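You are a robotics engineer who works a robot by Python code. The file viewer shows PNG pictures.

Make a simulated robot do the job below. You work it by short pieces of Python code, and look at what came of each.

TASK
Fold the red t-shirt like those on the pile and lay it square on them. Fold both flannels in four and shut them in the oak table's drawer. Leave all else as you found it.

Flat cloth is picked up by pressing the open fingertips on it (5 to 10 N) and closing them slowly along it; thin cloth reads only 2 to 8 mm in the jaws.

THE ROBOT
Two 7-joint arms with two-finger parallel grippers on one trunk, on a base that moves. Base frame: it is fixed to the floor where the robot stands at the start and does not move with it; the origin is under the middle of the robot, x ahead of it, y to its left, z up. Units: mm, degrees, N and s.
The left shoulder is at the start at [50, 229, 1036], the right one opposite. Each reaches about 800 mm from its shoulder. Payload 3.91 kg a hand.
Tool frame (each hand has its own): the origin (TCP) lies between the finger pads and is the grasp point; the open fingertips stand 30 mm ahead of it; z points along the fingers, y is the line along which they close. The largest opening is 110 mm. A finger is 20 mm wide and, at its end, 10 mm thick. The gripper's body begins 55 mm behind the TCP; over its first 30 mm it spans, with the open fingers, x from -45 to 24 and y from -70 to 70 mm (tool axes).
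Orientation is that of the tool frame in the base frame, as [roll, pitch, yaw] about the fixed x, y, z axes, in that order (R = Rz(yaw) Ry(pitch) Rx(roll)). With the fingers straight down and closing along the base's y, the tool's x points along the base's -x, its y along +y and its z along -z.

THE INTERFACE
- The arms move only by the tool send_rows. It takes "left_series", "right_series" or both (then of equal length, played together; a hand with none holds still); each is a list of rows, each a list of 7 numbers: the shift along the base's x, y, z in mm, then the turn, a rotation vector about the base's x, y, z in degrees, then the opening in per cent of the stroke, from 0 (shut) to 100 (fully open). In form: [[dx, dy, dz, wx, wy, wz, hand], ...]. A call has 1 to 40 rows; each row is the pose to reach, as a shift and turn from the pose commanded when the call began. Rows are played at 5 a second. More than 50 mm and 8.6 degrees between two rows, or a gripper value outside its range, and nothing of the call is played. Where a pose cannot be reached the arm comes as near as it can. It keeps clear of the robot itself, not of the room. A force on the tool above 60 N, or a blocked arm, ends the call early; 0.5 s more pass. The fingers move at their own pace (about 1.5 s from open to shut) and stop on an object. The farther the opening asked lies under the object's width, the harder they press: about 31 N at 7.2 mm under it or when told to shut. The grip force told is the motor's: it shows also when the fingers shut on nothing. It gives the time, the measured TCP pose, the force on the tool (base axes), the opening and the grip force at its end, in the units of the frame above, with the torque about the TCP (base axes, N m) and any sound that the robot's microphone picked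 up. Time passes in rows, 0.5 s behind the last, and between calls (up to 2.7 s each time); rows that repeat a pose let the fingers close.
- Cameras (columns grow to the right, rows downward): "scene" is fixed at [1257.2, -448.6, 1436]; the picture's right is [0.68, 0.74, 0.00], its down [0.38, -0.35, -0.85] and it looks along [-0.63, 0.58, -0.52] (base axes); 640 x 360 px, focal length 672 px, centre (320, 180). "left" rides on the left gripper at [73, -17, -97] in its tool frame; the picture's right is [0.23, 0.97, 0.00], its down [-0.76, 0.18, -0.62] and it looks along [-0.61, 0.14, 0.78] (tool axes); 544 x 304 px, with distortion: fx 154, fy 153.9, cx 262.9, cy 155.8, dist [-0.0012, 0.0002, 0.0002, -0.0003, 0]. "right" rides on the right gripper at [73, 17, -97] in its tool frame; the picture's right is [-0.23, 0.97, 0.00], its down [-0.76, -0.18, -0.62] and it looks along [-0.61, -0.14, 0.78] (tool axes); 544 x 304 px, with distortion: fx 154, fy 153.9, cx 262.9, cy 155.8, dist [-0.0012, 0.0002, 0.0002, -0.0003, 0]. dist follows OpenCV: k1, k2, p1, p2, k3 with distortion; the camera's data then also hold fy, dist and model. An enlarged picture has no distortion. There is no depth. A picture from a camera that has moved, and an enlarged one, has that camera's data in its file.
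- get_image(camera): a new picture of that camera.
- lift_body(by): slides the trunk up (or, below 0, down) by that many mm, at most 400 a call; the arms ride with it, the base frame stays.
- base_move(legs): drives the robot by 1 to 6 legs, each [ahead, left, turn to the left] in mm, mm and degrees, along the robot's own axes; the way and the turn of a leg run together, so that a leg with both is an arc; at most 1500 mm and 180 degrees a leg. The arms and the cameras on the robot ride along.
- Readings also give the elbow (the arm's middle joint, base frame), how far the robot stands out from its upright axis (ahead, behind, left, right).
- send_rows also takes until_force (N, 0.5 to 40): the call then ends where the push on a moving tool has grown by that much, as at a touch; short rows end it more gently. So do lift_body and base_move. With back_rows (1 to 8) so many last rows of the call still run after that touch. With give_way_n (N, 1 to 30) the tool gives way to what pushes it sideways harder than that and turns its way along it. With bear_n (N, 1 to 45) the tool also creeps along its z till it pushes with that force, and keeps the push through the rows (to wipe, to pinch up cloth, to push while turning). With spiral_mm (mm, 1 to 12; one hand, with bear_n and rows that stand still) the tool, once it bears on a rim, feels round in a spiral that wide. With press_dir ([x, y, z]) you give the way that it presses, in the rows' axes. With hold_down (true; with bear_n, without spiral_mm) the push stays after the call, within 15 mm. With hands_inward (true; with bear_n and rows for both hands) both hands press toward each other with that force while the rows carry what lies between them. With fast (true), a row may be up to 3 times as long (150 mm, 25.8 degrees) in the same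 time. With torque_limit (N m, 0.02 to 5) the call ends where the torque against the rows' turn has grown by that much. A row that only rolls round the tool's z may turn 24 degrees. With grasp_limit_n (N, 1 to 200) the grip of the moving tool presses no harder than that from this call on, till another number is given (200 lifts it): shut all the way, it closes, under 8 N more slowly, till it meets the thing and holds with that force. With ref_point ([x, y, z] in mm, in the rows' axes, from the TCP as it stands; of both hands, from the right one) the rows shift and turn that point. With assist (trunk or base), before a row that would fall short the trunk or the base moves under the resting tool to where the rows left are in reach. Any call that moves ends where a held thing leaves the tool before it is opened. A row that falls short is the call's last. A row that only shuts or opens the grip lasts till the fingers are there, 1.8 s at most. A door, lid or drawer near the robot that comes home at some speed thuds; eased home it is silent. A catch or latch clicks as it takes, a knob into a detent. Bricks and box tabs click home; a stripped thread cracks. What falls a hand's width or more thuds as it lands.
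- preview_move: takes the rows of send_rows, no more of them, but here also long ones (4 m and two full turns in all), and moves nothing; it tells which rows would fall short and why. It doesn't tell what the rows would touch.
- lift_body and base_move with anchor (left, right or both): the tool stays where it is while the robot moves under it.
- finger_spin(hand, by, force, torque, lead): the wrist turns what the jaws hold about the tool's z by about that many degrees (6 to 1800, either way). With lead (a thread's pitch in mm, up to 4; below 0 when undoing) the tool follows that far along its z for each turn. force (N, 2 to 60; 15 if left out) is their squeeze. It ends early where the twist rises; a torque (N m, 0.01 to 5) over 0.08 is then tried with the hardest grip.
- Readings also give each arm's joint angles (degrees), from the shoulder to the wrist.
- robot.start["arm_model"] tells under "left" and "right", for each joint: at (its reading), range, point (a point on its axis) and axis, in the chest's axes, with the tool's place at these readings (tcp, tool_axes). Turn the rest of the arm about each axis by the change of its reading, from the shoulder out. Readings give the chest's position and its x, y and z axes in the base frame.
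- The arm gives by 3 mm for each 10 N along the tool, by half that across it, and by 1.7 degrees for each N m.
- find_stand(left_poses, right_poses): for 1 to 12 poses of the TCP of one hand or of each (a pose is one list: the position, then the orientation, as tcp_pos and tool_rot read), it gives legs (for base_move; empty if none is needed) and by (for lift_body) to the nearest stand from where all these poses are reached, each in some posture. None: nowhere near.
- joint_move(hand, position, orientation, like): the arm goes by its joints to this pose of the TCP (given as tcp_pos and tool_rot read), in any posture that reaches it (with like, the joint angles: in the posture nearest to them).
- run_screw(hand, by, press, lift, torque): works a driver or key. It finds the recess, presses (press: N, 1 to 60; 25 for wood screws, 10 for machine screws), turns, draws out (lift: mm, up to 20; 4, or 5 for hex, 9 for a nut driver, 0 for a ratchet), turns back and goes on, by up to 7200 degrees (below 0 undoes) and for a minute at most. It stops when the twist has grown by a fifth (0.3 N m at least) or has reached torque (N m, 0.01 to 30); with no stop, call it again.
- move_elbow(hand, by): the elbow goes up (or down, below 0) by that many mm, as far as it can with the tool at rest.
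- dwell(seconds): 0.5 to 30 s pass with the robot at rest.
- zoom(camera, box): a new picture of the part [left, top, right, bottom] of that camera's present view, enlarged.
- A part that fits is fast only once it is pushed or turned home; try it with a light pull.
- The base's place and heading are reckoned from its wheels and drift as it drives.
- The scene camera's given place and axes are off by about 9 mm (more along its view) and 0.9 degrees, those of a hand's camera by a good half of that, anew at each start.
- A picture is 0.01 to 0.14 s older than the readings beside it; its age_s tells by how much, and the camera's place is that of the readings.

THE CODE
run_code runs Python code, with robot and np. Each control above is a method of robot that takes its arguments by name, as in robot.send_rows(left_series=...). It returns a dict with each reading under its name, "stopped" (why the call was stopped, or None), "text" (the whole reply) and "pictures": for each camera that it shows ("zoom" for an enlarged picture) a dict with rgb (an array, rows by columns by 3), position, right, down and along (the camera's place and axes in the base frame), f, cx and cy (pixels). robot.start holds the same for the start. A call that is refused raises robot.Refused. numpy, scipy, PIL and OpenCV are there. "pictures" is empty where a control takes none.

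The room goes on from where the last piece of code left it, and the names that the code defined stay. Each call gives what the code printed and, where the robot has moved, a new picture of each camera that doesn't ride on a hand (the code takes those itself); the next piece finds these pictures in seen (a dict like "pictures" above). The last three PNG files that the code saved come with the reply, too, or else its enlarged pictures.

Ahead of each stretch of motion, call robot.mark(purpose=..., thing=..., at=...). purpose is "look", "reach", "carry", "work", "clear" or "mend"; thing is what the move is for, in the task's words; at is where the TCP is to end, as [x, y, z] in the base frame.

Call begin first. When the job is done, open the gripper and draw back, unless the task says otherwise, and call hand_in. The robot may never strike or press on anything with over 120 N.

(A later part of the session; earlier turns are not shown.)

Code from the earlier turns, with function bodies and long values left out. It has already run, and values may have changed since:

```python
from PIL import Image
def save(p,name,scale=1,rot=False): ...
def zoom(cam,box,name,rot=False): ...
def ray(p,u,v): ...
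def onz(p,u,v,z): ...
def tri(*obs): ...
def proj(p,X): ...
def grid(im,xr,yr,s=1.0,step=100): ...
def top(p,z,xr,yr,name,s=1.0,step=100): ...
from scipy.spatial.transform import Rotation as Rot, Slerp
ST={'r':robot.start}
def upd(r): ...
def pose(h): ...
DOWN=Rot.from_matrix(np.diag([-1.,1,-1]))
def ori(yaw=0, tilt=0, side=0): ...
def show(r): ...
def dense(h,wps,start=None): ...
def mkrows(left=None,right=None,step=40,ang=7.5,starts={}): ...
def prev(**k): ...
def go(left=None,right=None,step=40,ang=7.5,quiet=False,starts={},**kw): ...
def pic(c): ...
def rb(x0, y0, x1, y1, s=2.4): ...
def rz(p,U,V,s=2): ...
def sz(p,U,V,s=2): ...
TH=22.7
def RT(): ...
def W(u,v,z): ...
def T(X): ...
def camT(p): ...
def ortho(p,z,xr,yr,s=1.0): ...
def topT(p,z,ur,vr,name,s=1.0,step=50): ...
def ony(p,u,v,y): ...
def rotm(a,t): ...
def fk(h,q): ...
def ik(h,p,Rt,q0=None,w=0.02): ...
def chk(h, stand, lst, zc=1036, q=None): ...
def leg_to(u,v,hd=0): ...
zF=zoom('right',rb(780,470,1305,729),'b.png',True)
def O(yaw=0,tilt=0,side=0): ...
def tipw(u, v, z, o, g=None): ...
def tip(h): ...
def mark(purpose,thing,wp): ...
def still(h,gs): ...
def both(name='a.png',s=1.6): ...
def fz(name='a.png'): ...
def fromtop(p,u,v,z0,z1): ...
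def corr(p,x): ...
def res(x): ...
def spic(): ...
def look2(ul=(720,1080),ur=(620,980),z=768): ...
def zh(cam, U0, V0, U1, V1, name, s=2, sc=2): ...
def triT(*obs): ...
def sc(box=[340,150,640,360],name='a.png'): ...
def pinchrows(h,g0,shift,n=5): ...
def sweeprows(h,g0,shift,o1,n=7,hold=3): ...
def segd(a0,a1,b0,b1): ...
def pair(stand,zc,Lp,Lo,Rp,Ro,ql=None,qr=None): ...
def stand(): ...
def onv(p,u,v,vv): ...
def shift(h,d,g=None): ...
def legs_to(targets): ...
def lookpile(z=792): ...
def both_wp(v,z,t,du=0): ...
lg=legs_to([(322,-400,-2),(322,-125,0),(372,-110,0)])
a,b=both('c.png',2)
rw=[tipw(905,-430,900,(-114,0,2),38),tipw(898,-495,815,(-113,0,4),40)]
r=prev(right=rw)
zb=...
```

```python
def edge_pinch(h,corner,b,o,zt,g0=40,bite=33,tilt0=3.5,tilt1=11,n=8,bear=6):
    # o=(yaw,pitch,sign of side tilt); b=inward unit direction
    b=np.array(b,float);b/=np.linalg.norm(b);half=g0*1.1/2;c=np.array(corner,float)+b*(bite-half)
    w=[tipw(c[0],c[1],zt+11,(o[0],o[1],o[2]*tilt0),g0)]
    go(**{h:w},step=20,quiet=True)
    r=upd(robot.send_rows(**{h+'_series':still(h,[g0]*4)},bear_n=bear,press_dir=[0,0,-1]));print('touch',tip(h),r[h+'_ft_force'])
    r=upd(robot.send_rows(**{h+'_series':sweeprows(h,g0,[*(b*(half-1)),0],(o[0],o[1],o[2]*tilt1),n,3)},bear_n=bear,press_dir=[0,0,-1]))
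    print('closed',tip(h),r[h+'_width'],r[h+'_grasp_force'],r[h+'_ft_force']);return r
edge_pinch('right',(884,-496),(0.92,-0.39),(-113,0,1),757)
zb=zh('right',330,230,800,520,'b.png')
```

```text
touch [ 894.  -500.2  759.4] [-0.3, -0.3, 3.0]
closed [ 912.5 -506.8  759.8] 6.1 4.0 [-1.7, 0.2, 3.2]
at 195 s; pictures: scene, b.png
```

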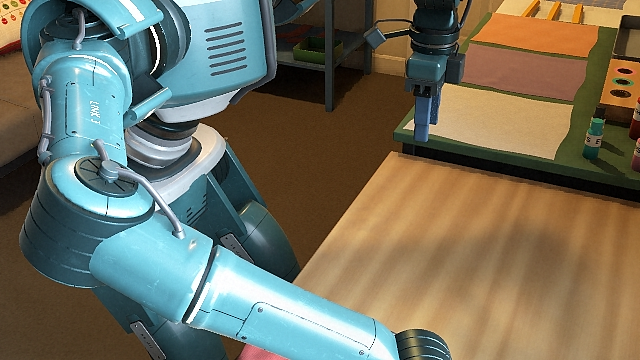

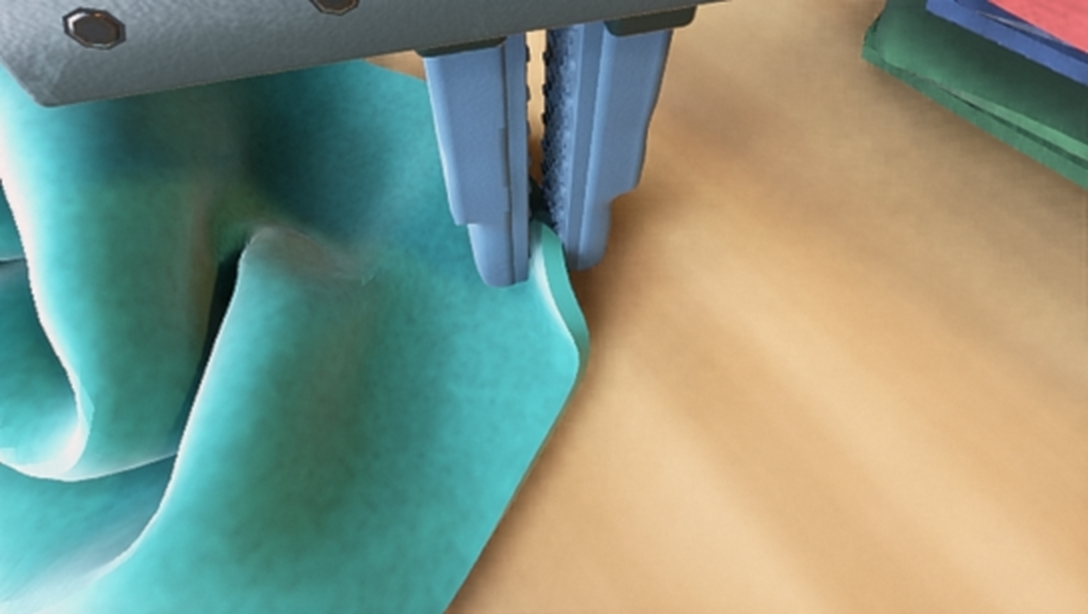

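```python
rw=[tipw(913,-507,764,(-113,0,11)),tipw(925,-520,830,(-110,0,8)),tipw(930,-525,1000,(-102,0,8)),tipw(905,-490,1200,(-95,0,18))]
r=prev(right=rw,step=[2,25,40,45])
if 'every row' in r['text']:
    mark('carry','teal flannel',rw[-1])
    go(right=rw,step=[2,25,40,45])
    a,b=both('c.png',2)
```

```text
16 rows: every row is in reach
t 198.9 stopped: None
left [672.8, 287.5, 979.0] [-179.9, -0.3, -154.6] F [-0.3, 0.1, -0.2] w 49.3 g 0.0 q [89.2, 38.1, -82.0, 120.8, 93.7, -96.7, 85.8] el [509.1, 536.9, 1131.9]
right [1016.3, -106.4, 1225.7] [162.1, -0.2, 107.7] F [-0.3, -0.4, -0.7] w 3.8 g 30.9 q [130.1, 50.5, -102.1, 69.7, -79.9, 100.1, -66.9] el [753.8, -293.0, 1267.0]
base [385.3, 47.2, 22.4] chest [380.8, 46.1, 1133.1] out [560.0, 300.0, 460.0, 520.0]
  > right joints allow a turn about the tool's z of: [240.0, -100.0]
  > stops so far: 1
at 199 s; pictures: scene, c.png
```

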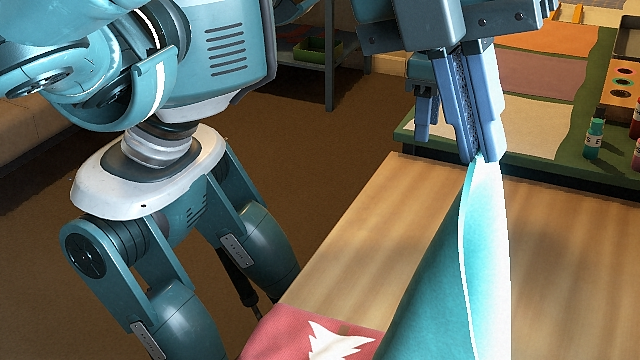

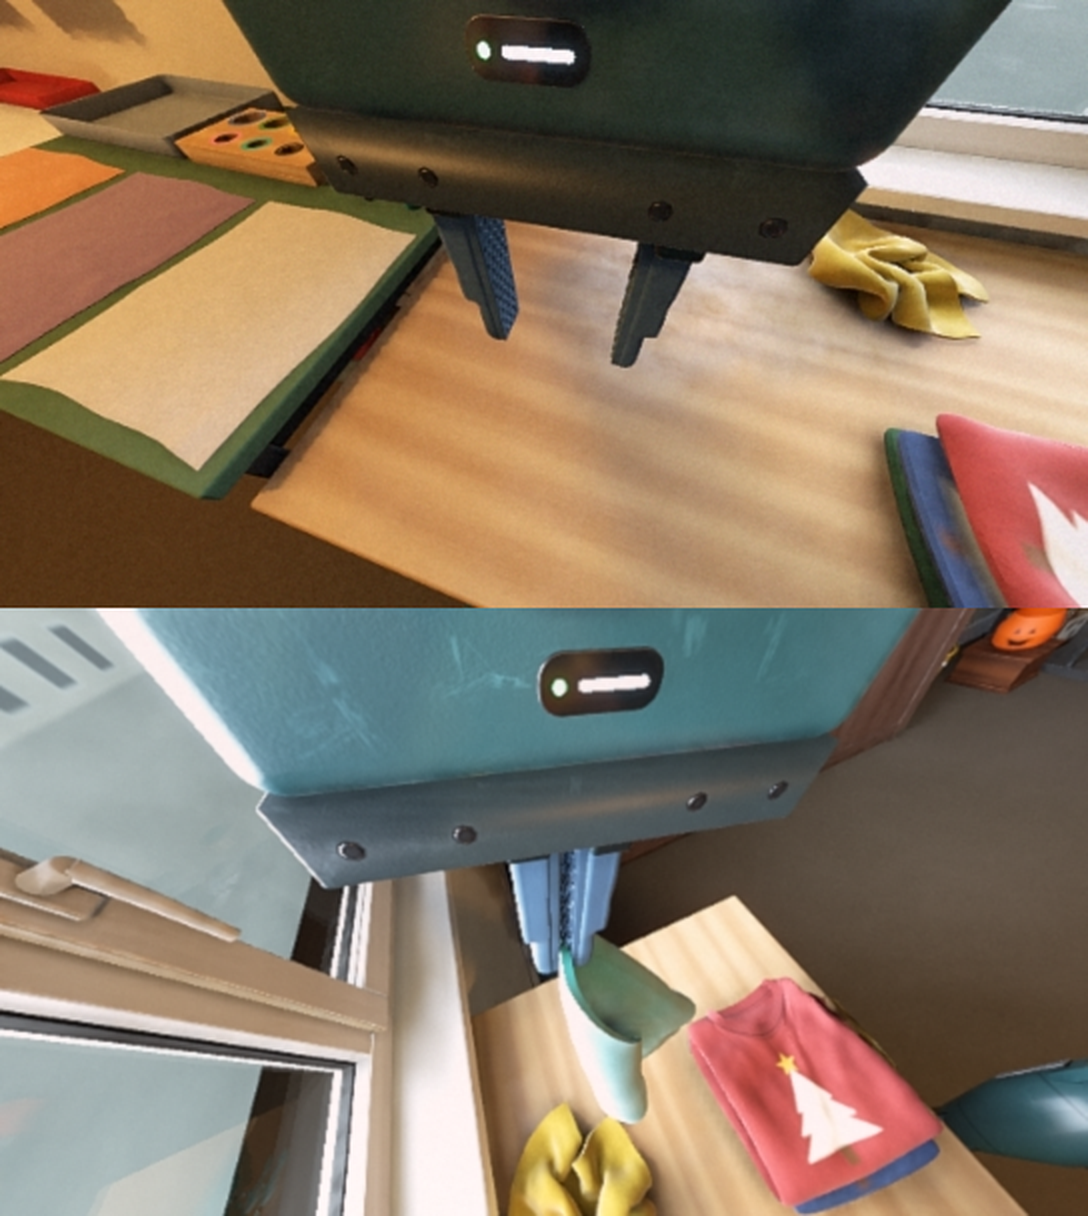

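```python
rw=[tipw(880,-300,1215,(-92,0,14)),tipw(830,-120,1175,(-90,0,8))]
lw=[tipw(750,100,960,(-45,25,0),40),tipw(790,140,960,(-90,50,0),36)]
r=prev(left=lw,right=rw,step=30)
if 'every row' in r['text']:
    mark('carry','teal flannel',rw[-1])
    go(left=lw,right=rw,step=30)
    a,b=both('c.png',2);zs=sc([300,0,640,340])
```

```text
15 rows: every row is in reach
t 205.4 stopped: None
left [666.2, 455.1, 979.7] [-179.9, 50.2, 112.9] F [1.4, 0.1, -0.1] w 40.3 g 0.0 q [69.1, 75.9, -71.3, 102.0, 132.2, -70.3, -73.3] el [309.0, 585.0, 1106.1]
right [807.7, 207.7, 1204.5] [171.6, 0.0, 112.6] F [-0.5, -0.4, -0.1] w 3.8 g 31.2 q [127.5, 11.9, -94.7, 75.7, -62.6, 98.3, -25.4] el [758.0, -94.1, 1320.0]
base [385.3, 47.2, 22.4] chest [381.1, 46.0, 1133.6] out [500.0, 300.0, 590.0, 340.0]
  > left joints allow a turn about the tool's z of: [100.0, -250.0]
  > right joints allow a turn about the tool's z of: [220.0, -150.0]
  > stops so far: 1
at 206 s; pictures: scene, c.png, a.png
```

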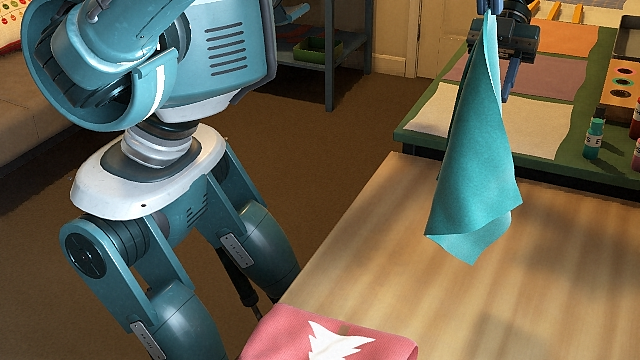

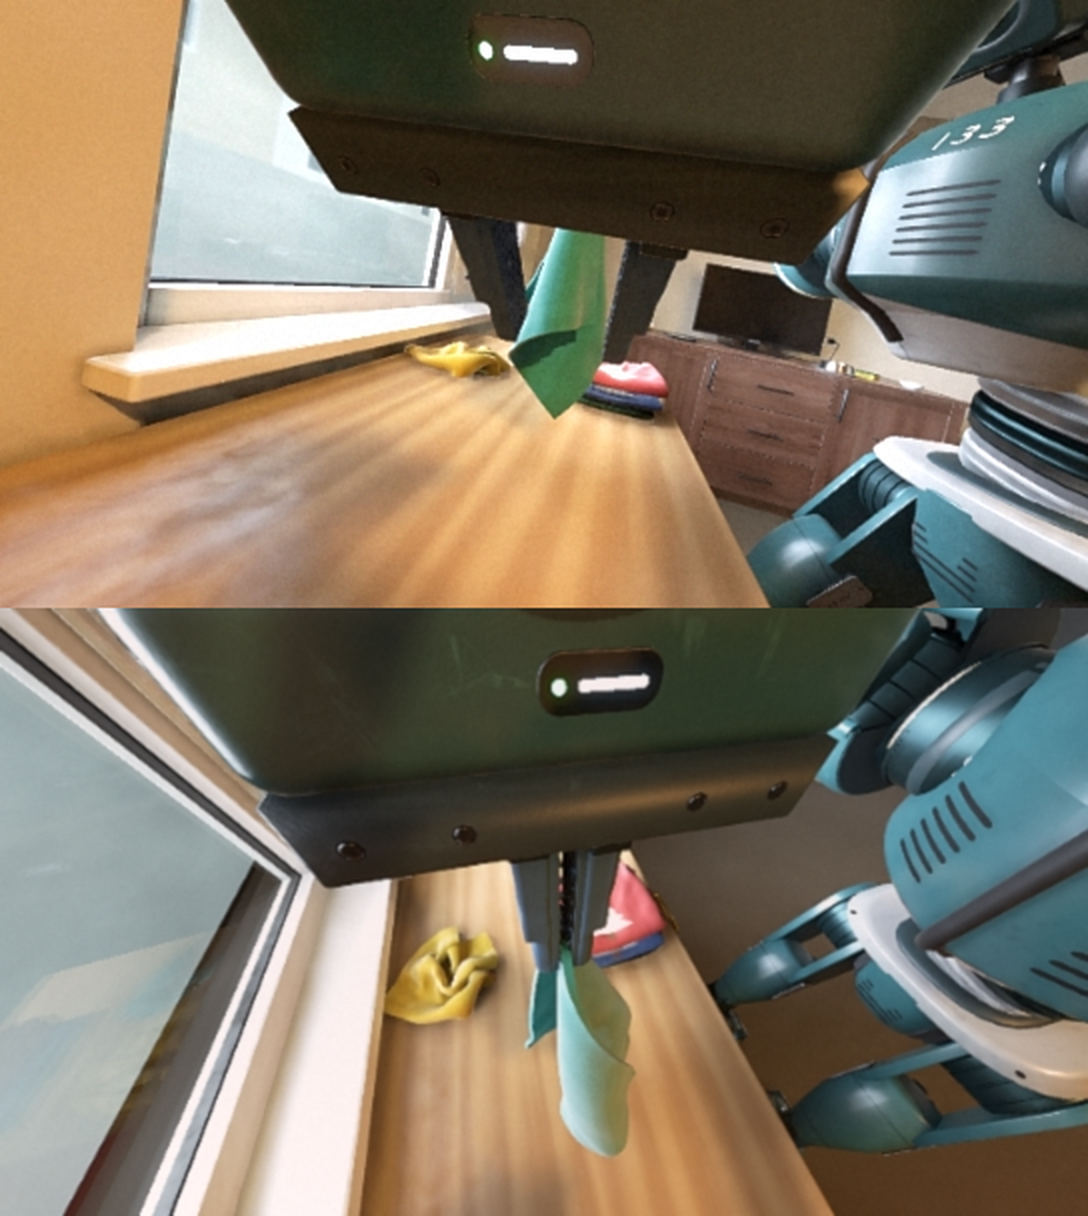

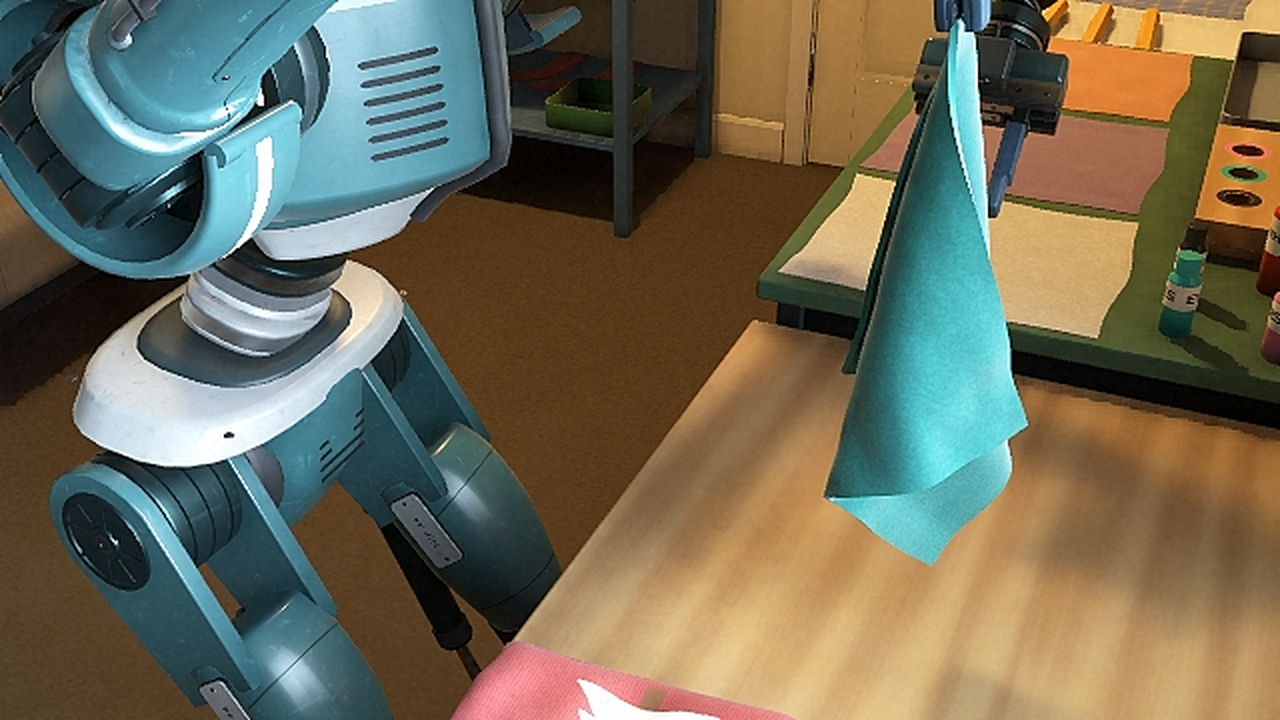

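```python
za=zh('left',470,220,650,430,'a.png');zb=zh('right',480,330,680,570,'b.png');zs=sc([380,120,580,280],'c.png')
```

```text
at 210 s; pictures: a.png, b.png, c.png
```

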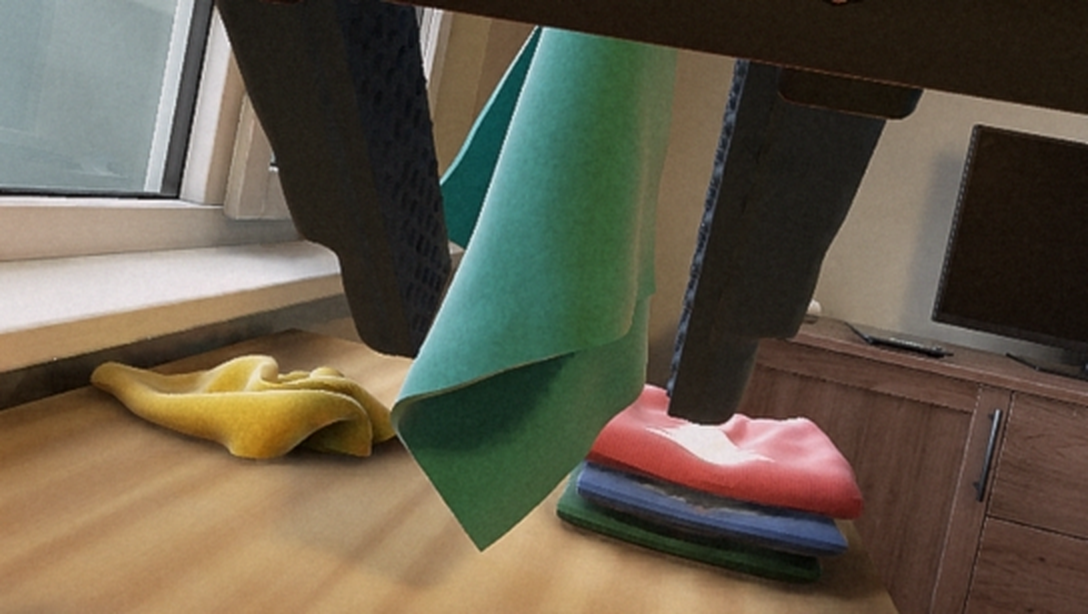

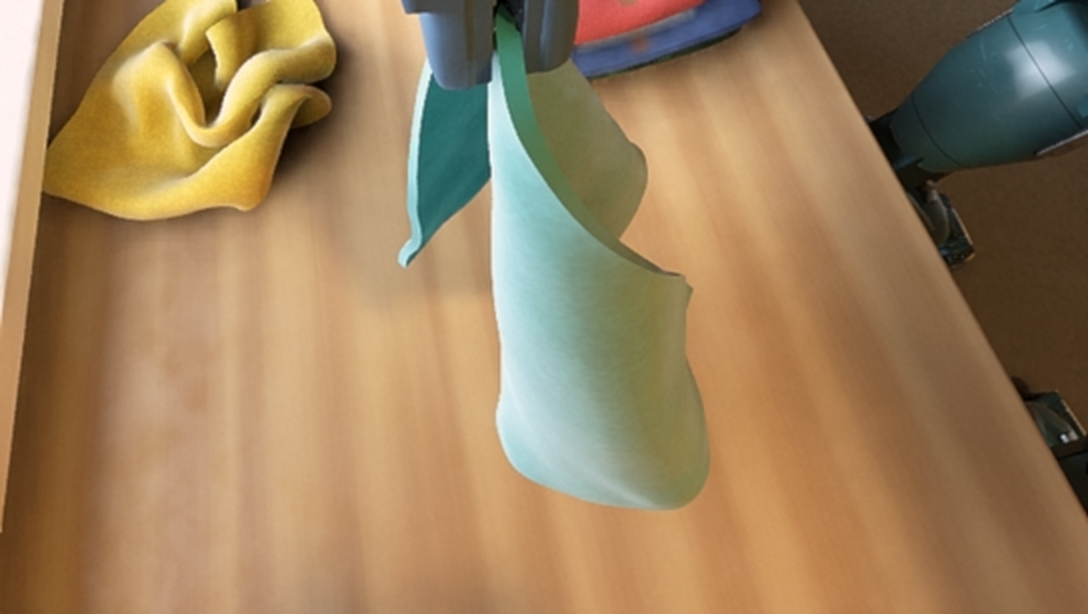

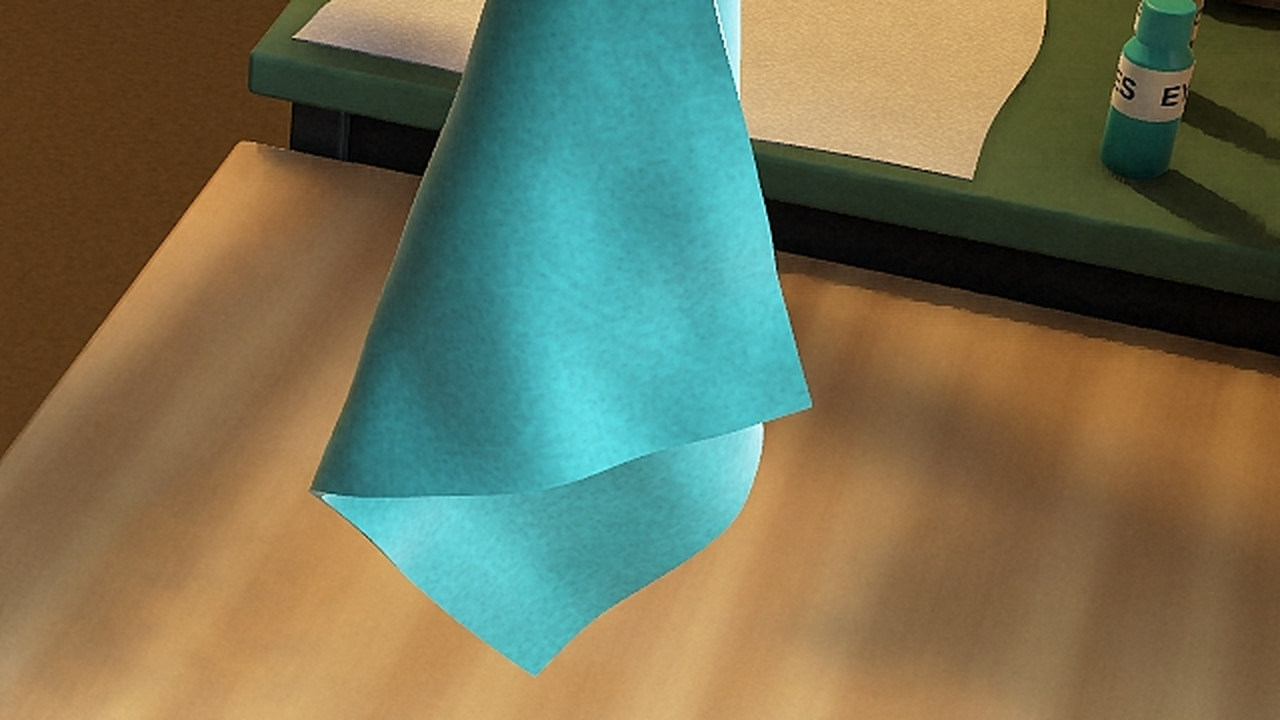

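```python
print('far corner',triT(rz(zb,403,265),sz(zs,811,405)))
print('near corner',triT(rz(zb,690,288),rz(za,655,293)))
print('bottom',triT(rz(za,481,551),sz(zs,535,676)))
print('fold1',triT(rz(zb,645,165),sz(zs,312,488)))
print('far lower edge',triT(rz(za,462,248),sz(zs,620,462)),triT(rz(za,462,248),sz(zs,700,438)))
print('fold2',triT(rz(za,393,410),rz(zb,500,420)),triT(rz(za,625,337),rz(zb,690,500)))
print(tip('right'))
```

```text
far corner (array([ 901., -149.,  941.]), [1.1, 1.1])
near corner (array([ 784., -107.,  950.]), [3.4, 3.4])
bottom (array([ 835., -135.,  811.]), [5.0, 5.0])
fold1 (array([ 774., -178.,  893.]), [6.7, 6.7])
far lower edge (array([ 874., -198.,  945.]), [15.5, 15.5]) (array([ 882., -184.,  947.]), [5.0, 5.0])
fold2 (array([882., -89., 881.]), [0.0, 0.0]) (array([800., -43., 938.]), [12.5, 12.5])
[ 829.7 -120.1 1174.8]
at 210 s; pictures: none, as the robot has not moved
```

```python
def ori2(yaw,inpl,theta):
    # closing across the top edge; inpl: lean within the cloth's plane (ahead of the hand); theta: swing about the top edge (fingers to the hand's left)
    return Rot.from_euler('z',yaw,degrees=True)*Rot.from_euler('x',theta,degrees=True)*Rot.from_euler('y',-inpl,degrees=True)*DOWN
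def chk2(h,st,zc,lst,q):
    Rs=Rot.from_euler('z',st[2],degrees=True)
    for p,Q in lst:
        tcp=np.array(p,float)-Q.apply([0,0,30])
        q,e,a=ik(h,Rs.inv().apply(tcp-[st[0],st[1],zc]),Rs.inv()*Q,q);print(h,p,'err %.0f/%.1f'%(e,a),q.round())
    return q
st=stand();q0=ST['r']['right_joint angles']
print('branch -');q=chk2('right',st,1133,[((830,-120,1175),ori(0,0,0)),((720,-170,1080),ori2(90,35,0)),((800,-170,930),ori2(90,35,20)),((940,-170,785),ori2(90,35,20)),((820,-170,880),ori2(90,35,0)),((700,-170,790),ori2(90,35,-25))],q0)
print('branch +');q=chk2('right',st,1133,[((830,-120,1175),ori(180,0,0)),((720,-170,1080),ori2(90,35,0)),((800,-170,930),ori2(90,35,20)),((940,-170,785),ori2(90,35,20)),((820,-170,880),ori2(90,35,0)),((700,-170,790),ori2(90,35,-25))],[127,12,-95,76,-63,98,65])
```

```text
branch -
right (830, -120, 1175) err 0/0.0 [ 119.    9.  -84.   67.  -66.  110. -116.]
right (720, -170, 1080) err 37/6.0 [  65.   23.  -27.  128.  -82.  112. -169.]
right (800, -170, 930) err 93/18.5 [  54.   27.  -42.  116.  -90.  101. -169.]
right (940, -170, 785) err 98/30.8 [ 101.   20. -144.   96.  -99.    3. -169.]
right (820, -170, 880) err 43/12.0 [ 118.   28. -144.  119. -105.    8. -169.]
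right (700, -170, 790) err 0/0.0 [  71.   54. -115.  135. -161.   38. -169.]
branch +
right (830, -120, 1175) err 0/0.0 [125.   9. -94.  67. -58. 104.  61.]
right (720, -170, 1080) err 0/0.0 [ 134.   50. -114.  123.  -44.   54.  149.]
right (800, -170, 930) err 0/0.0 [ 105.   38. -117.   95.  -38.   59.  131.]
right (940, -170, 785) err 0/0.0 [  77.    6. -112.   21.  -33.   81.  100.]
right (820, -170, 880) err 0/0.0 [ 104.   40. -122.  104.  -57.   38.  132.]
right (700, -170, 790) err 0/0.0 [  43.   57.  -85.  135. -150.   45.  169.]
at 210 s; pictures: none, as the robot has not moved
```

```python
rw=[tipw(885,-130,1175,(-190,0,0)),tipw(935,-140,1175,(-285,0,0))]
lw=[tipw(790,70,955,(-55,68,0),40),tipw(780,-50,950,(-20,82,0),40)]
def split(h,w):  # insert a midpoint so that no call turns by more than 180 degrees
    return w
r1=prev(left=lw[:1],right=rw[:1],ang=8)
ql,qr=pair(stand(),1133,(780,-50,950),(-20,82,0),(935,-140,1175),(-285,0,0),None,[125,9,-94,67,-58,104,120])
ql,qr=pair(stand(),1133,(890,-95,945),(-20,82,0),(935,-140,1175),(-285,0,0),ql,qr)
rows=mkrows(lw,rw,ang=8);print(len(rows['left_series']),np.round(rows['right_series'][-1]))
print(robot.preview_move(**rows)['text'])
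```

```text
13 rows: every row is in reach
L [  28.   42.  -73.  141.  143.   69. -108.] 5/0.3 R [ 119.   -9. -102.   20.  -64.  111.  136.] 0/0.0 clear [454. 401. 432.]
L [  39.   31.  -69.  121.  155.   61. -109.] 0/0.0 R [ 119.   -9. -102.   20.  -64.  111.  136.] 0/0.0 clear [360. 387. 390.]
25 [109.  24.   0. -12.  -3. 165.   0.]
right hand would fall short: row 24, 25 (row 24: joint 6, 7 at its end (1 is at the shoulder); short by 2.0 mm and 52.0 degrees; another posture of the arm reaches the last pose; with assist the robot looks for a place from which the rows are in reach)
at 213 s; pictures: scene
```

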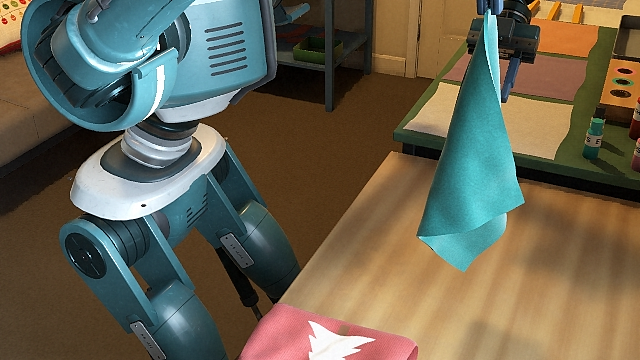

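```python
def tw2(u,v,z,yaw,inpl,theta,g=None):
    q=Rot.from_euler('z',TH,degrees=True)*ori2(yaw,inpl,theta);return (W(u,v,z)-q.apply([0,0,30]),q,g)
def trace(h,wps,q=None):
    r=ST['r'];q=np.array(r[h+'_joint angles']) if q is None else q
    Rc=Rot.from_euler('z',r['robot x, y, heading'][2],degrees=True);c=np.array(r['chest position'])
    P,Q,G=dense(h,wps)
    for i in range(1,len(P)):
        rv=(Q[i]*Q[i-1].inv()).as_rotvec();mx=0
        for t in(.25,.5,.75,1):
            q,e,a=ik(h,Rc.inv().apply(P[i-1]+(P[i]-P[i-1])*t-c),Rc.inv()*Rot.from_rotvec(rv*t)*Q[i-1],q);mx=max(mx,e)
        print(h,i,q.round(),'err %.0f'%mx)
    return q
for lw in ([tipw(800,50,955,(-45,40,0),40),tipw(800,-40,950,(-30,80,0),40),tipw(890,-95,945,(-30,80,0),40),tipw(850,20,1000,(-65,45,0)),tipw(760,80,1070,(-90,5,0))],
           [tipw(820,60,955,(-60,70,0),40),tipw(820,-20,950,(-45,82,0),40),tipw(890,-95,945,(-45,82,0),40),tipw(850,20,1000,(-70,45,0)),tipw(760,80,1070,(-90,5,0))]):
    prev(left=lw,step=50,ang=8.5);trace('left',lw)
```

```text
27 rows: every row is in reach
left 1 [ 74.  69. -74. 133.  73. -56.  21.] err 0
left 2 [ 32.  53. -68. 140. -23. -51.  73.] err 5
left 3 [ 43.  37. -69. 120. -14. -47.  68.] err 0
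left 4 [ 80.  61. -74. 114.  99. -55. -15.] err 0
left 5 [ 103.   50.  -76.  112.  110. -104.  -23.] err 0
23 rows: every row is in reach
left 1 [ 58.  79. -76. 121. 137. -18. -66.] err 0
left 2 [ 64.  66. -96. 131. 138.  25. -72.] err 0
left 3 [ 70.  46. -98. 116. 149.  29. -76.] err 0
left 4 [ 135.   48. -144.  111.  151.  -29.  -54.] err 0
left 5 [ 156.   35. -143.  112.  139.  -69.  -47.] err 0
at 213 s; pictures: scene
```

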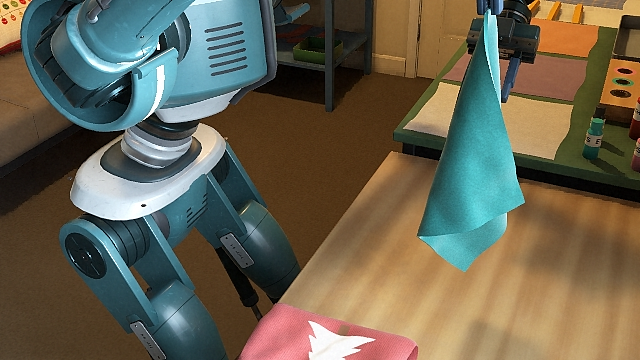

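```python
mark('reach','teal flannel',tipw(800,-40,950,(-30,80,0)))
go(left=[tipw(795,55,955,(-45,40,0),40)],right=[tipw(885,-130,1175,(-190,0,0))],ang=8,quiet=True)
lw=[tipw(790,-40,950,(-28,80,0),40)];rw=[tipw(935,-140,1175,(-285,0,0))]
r=prev(left=lw,right=rw,ang=8)
go(left=lw,right=rw,ang=8)
a,b=both('c.png',2);zs=sc([400,0,640,340])
```

```text
12 rows: every row is in reach
t 219.4 stopped: None
left [714.3, 271.2, 954.7] [-179.3, 80.2, 175.6] F [1.1, 0.3, 0.1] w 43.5 g 0.0 q [41.0, 53.0, -80.0, 141.6, -27.5, -58.3, 80.0] el [373.8, 545.9, 982.8]
right [916.4, 230.9, 1205.2] [179.9, 0.1, -81.9] F [0.0, 0.1, -0.6] w 3.8 g 31.1 q [121.0, -12.3, -121.2, 14.9, -46.1, 110.3, 131.2] el [724.9, 31.1, 1278.0]
base [385.3, 47.2, 22.4] chest [381.1, 46.0, 1133.2] out [620.0, 300.0, 520.0, 300.0]
  > left joints allow a turn about the tool's z of: [300.0, -180.0]
  > right joints allow a turn about the tool's z of: [40.0, -300.0]
  > stops so far: 1
at 220 s; pictures: scene, c.png, a.png
```

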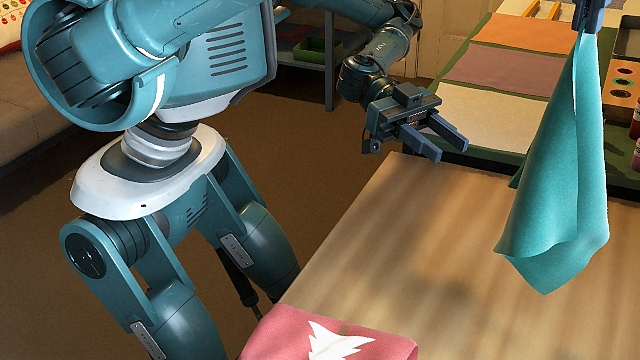

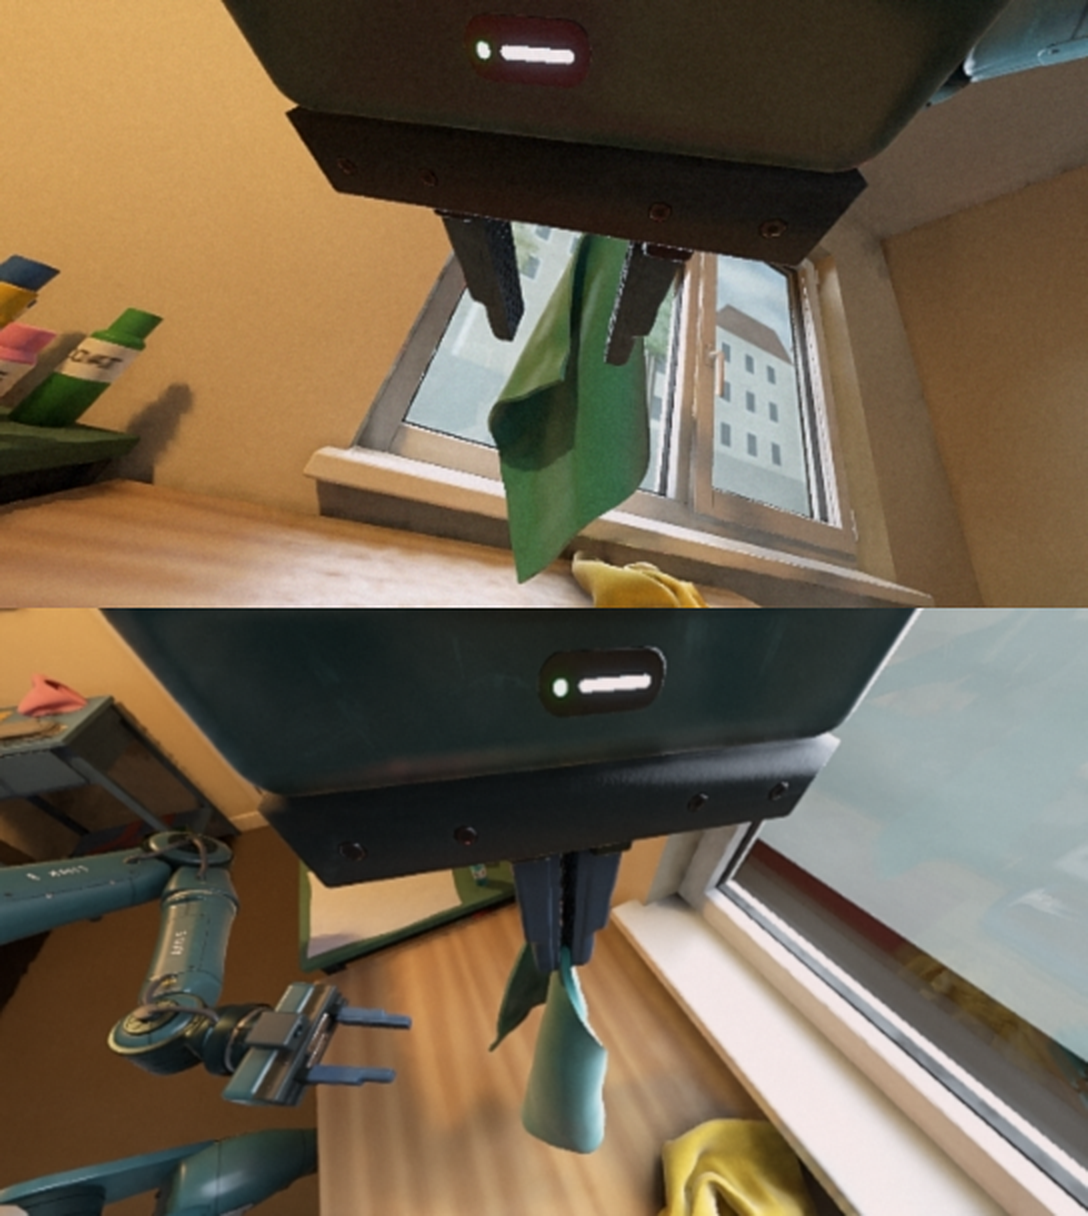

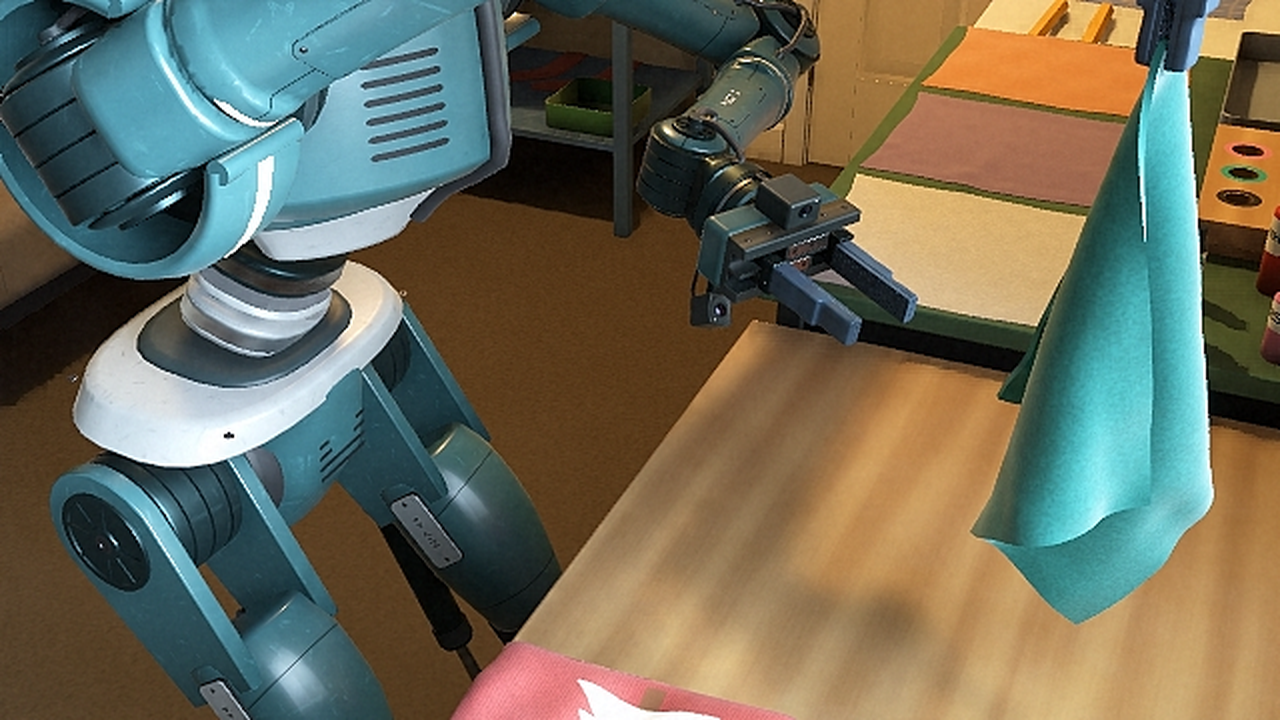

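```python
zb=zh('right',300,330,680,560,'b.png');za=zh('left',430,230,700,480,'a.png');zs=sc([420,90,600,230],'c.png')
```

```text
at 224 s; pictures: b.png, a.png, c.png
```

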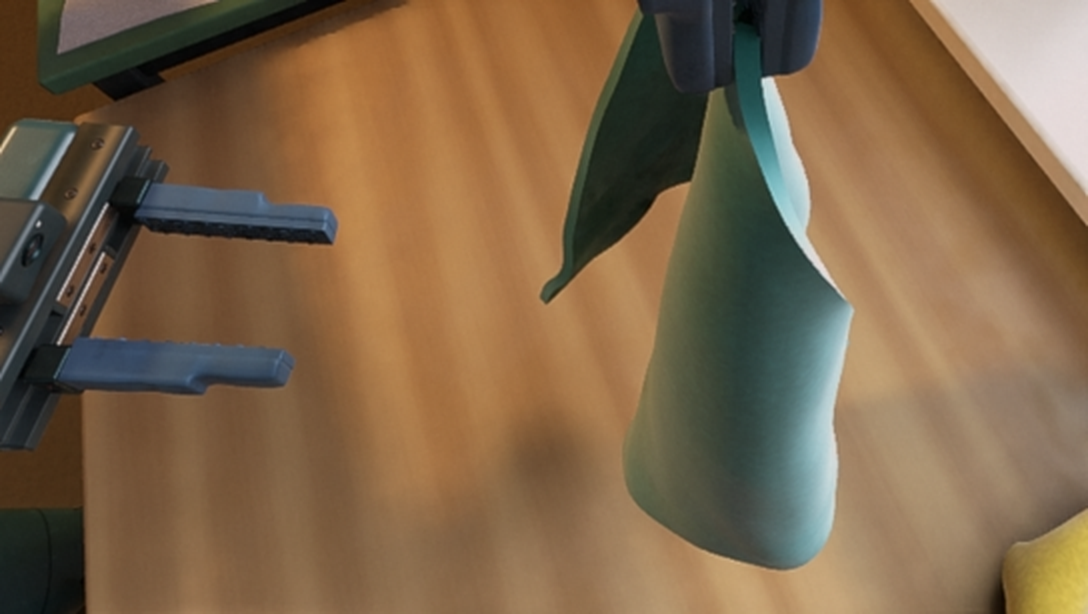

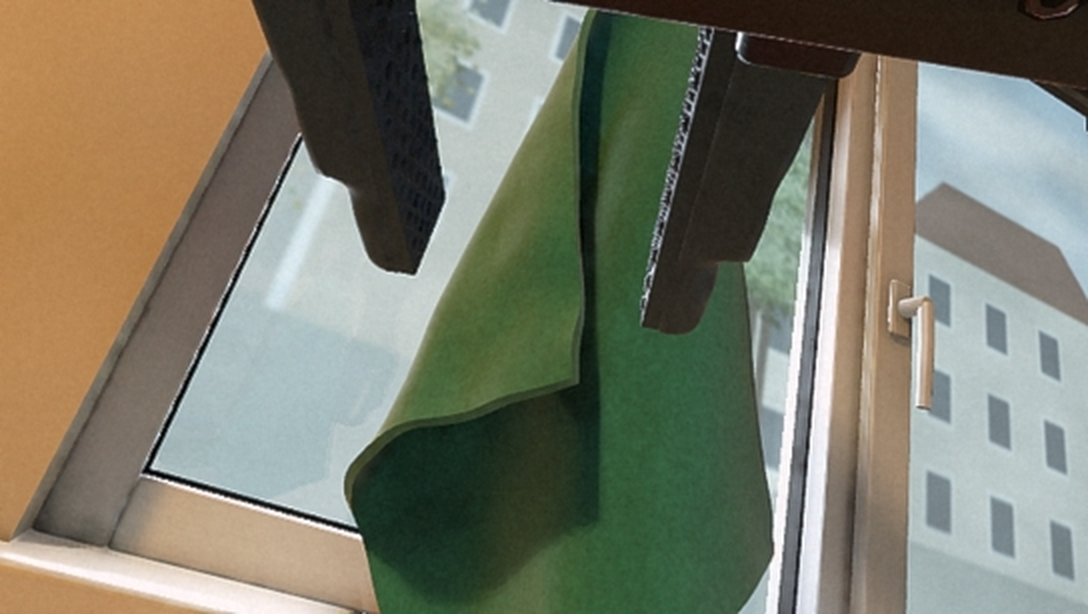

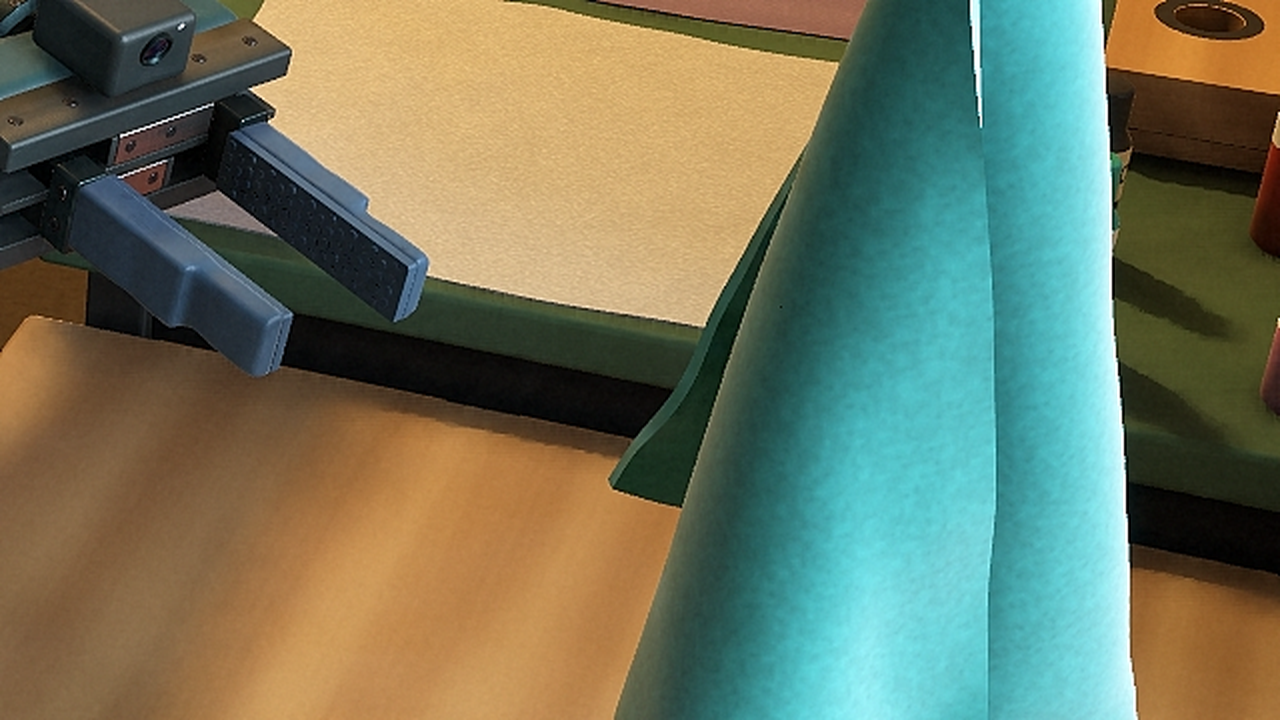

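```python
print('corner',triT(rz(zb,545,298),sz(zs,611,487),rz(za,575,383)),triT(sz(zs,611,487),rz(za,575,383)))
print('up edge',triT(rz(za,580,300),sz(zs,670,405)),triT(rz(zb,568,262),sz(zs,670,405)))
print('low edge',triT(rz(za,480,410),rz(zb,620,240)),triT(rz(za,420,424),rz(zb,660,195)))
print('left tips',triT(rz(zb,333,240),sz(zs,410,262)),triT(rz(zb,285,352),sz(zs,289,312)),tip('left'))
```

```text
corner (array([872., -95., 947.]), [1.3, 6.0, 6.6]) (array([873., -95., 947.]), [6.3, 6.3])
up edge (array([883., -95., 975.]), [7.1, 7.1]) (array([884., -94., 967.]), [0.8, 0.8])
low edge (array([908., -81., 941.]), [5.5, 5.5]) (array([932., -69., 934.]), [5.5, 5.5])
left tips (array([804., -42., 965.]), [0.8, 0.8]) (array([779., -72., 959.]), [0.6, 0.6]) [789.8 -39.3 949.6]
at 224 s; pictures: none, as the robot has not moved
```

```python
lw=[tipw(850,-85,972,(8,76,0),36)]
r=prev(left=lw,step=25)
if 'every row' in r['text']:
    go(left=lw,step=25)
    zb=zh('right',300,330,680,560,'b.png');za=zh('left',430,230,700,480,'a.png');zs=sc([420,90,600,230],'c.png')
```

```text
5 rows: every row is in reach
t 228.1 stopped: None
left [792.1, 234.5, 980.3] [178.9, 76.0, -150.2] F [0.3, 0.0, 0.4] w 40.3 g 0.2 q [45.4, 11.4, -74.5, 119.5, -29.7, -106.5, 69.7] el [529.0, 401.0, 921.0]
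right [916.3, 231.1, 1205.0] [-180.0, 0.1, -81.9] F [0.2, 0.2, -0.7] w 3.8 g 30.9 q [121.0, -12.1, -121.1, 15.5, -46.0, 110.0, 131.4] el [726.0, 29.9, 1279.1]
base [385.3, 47.2, 22.4] chest [380.9, 46.1, 1133.8] out [620.0, 300.0, 330.0, 300.0]
  > left joints allow a turn about the tool's z of: [330.0, -120.0]
  > stops so far: 1
at 229 s; pictures: scene, b.png, a.png, c.png
```

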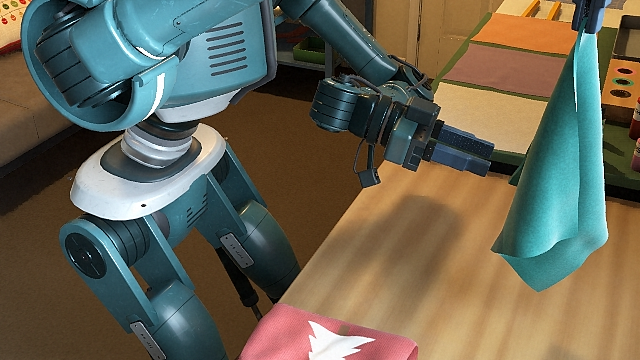

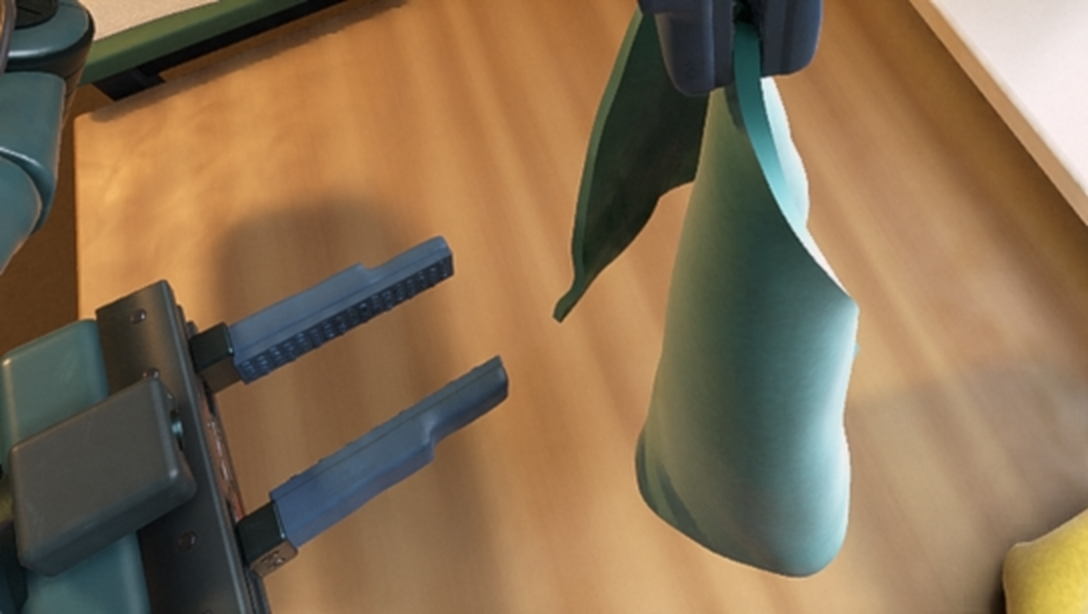

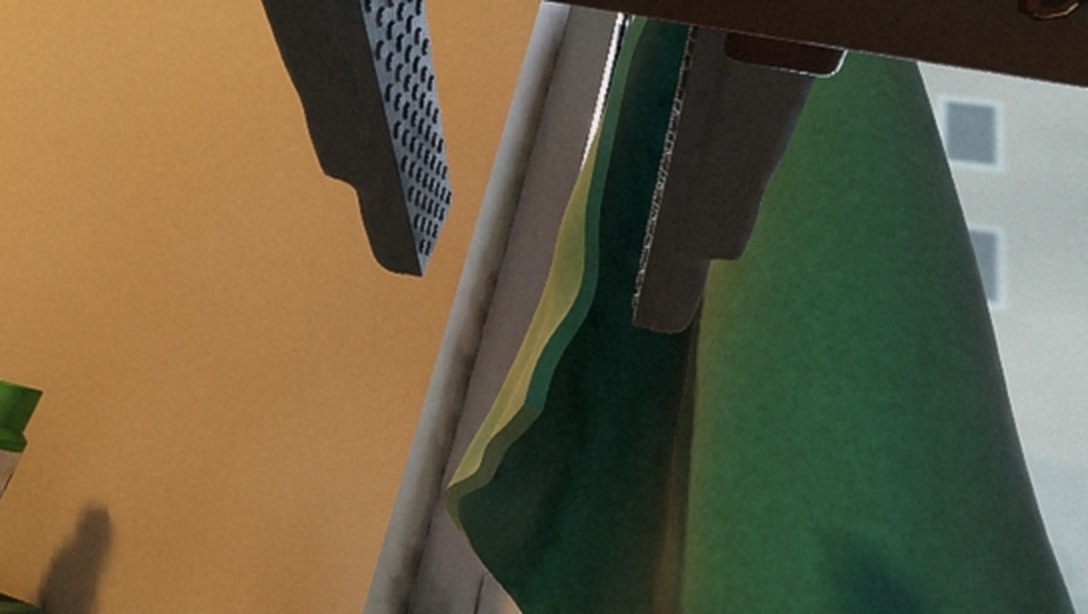

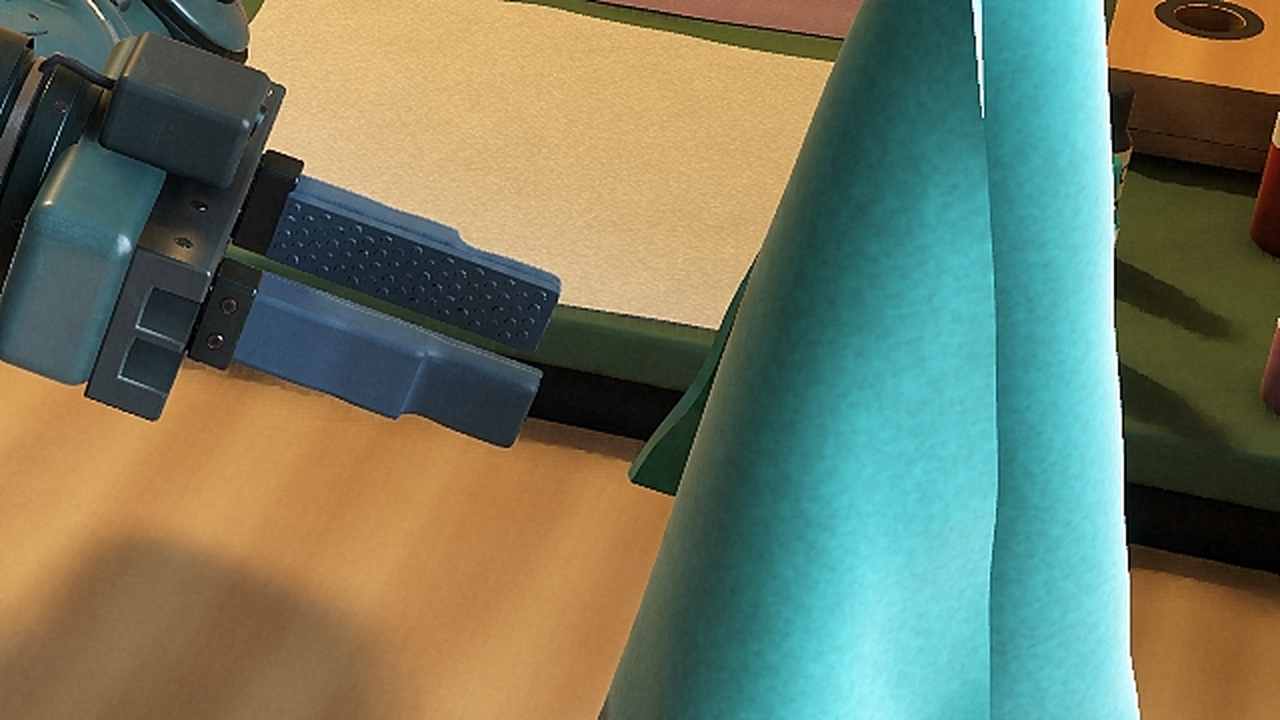

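```python
c,e=triT(rz(zb,558,318),sz(zs,631,477));t1,_=triT(rz(zb,450,250),sz(zs,560,288));t2,_=triT(rz(zb,497,358),sz(zs,541,373))
print(c,e,t1,t2,tip('left'))
p,q=pose('left');top_mid=T(p+q.apply([-10,0,30]));off=top_mid-(t1+t2)/2;print('off',off.round(),'corner in left frame',c+off)
o,d=ray(*rz(za,537,408));o=T(o);d=RT().inv().apply(d);cc=c+off;print('left ray at that depth',(o+d*((cc-o)@d)).round())
```

```text
[ 876. -106.  950.] [2.4, 2.4] [849. -74. 983.] [ 853. -117.  982.] [850.  -85.2 973. ]
off [ 1. 11.  0.] corner in left frame [877.44721072 -95.37323157 950.24663789]
left ray at that depth [875. -85. 951.]
at 229 s; pictures: none, as the robot has not moved
```

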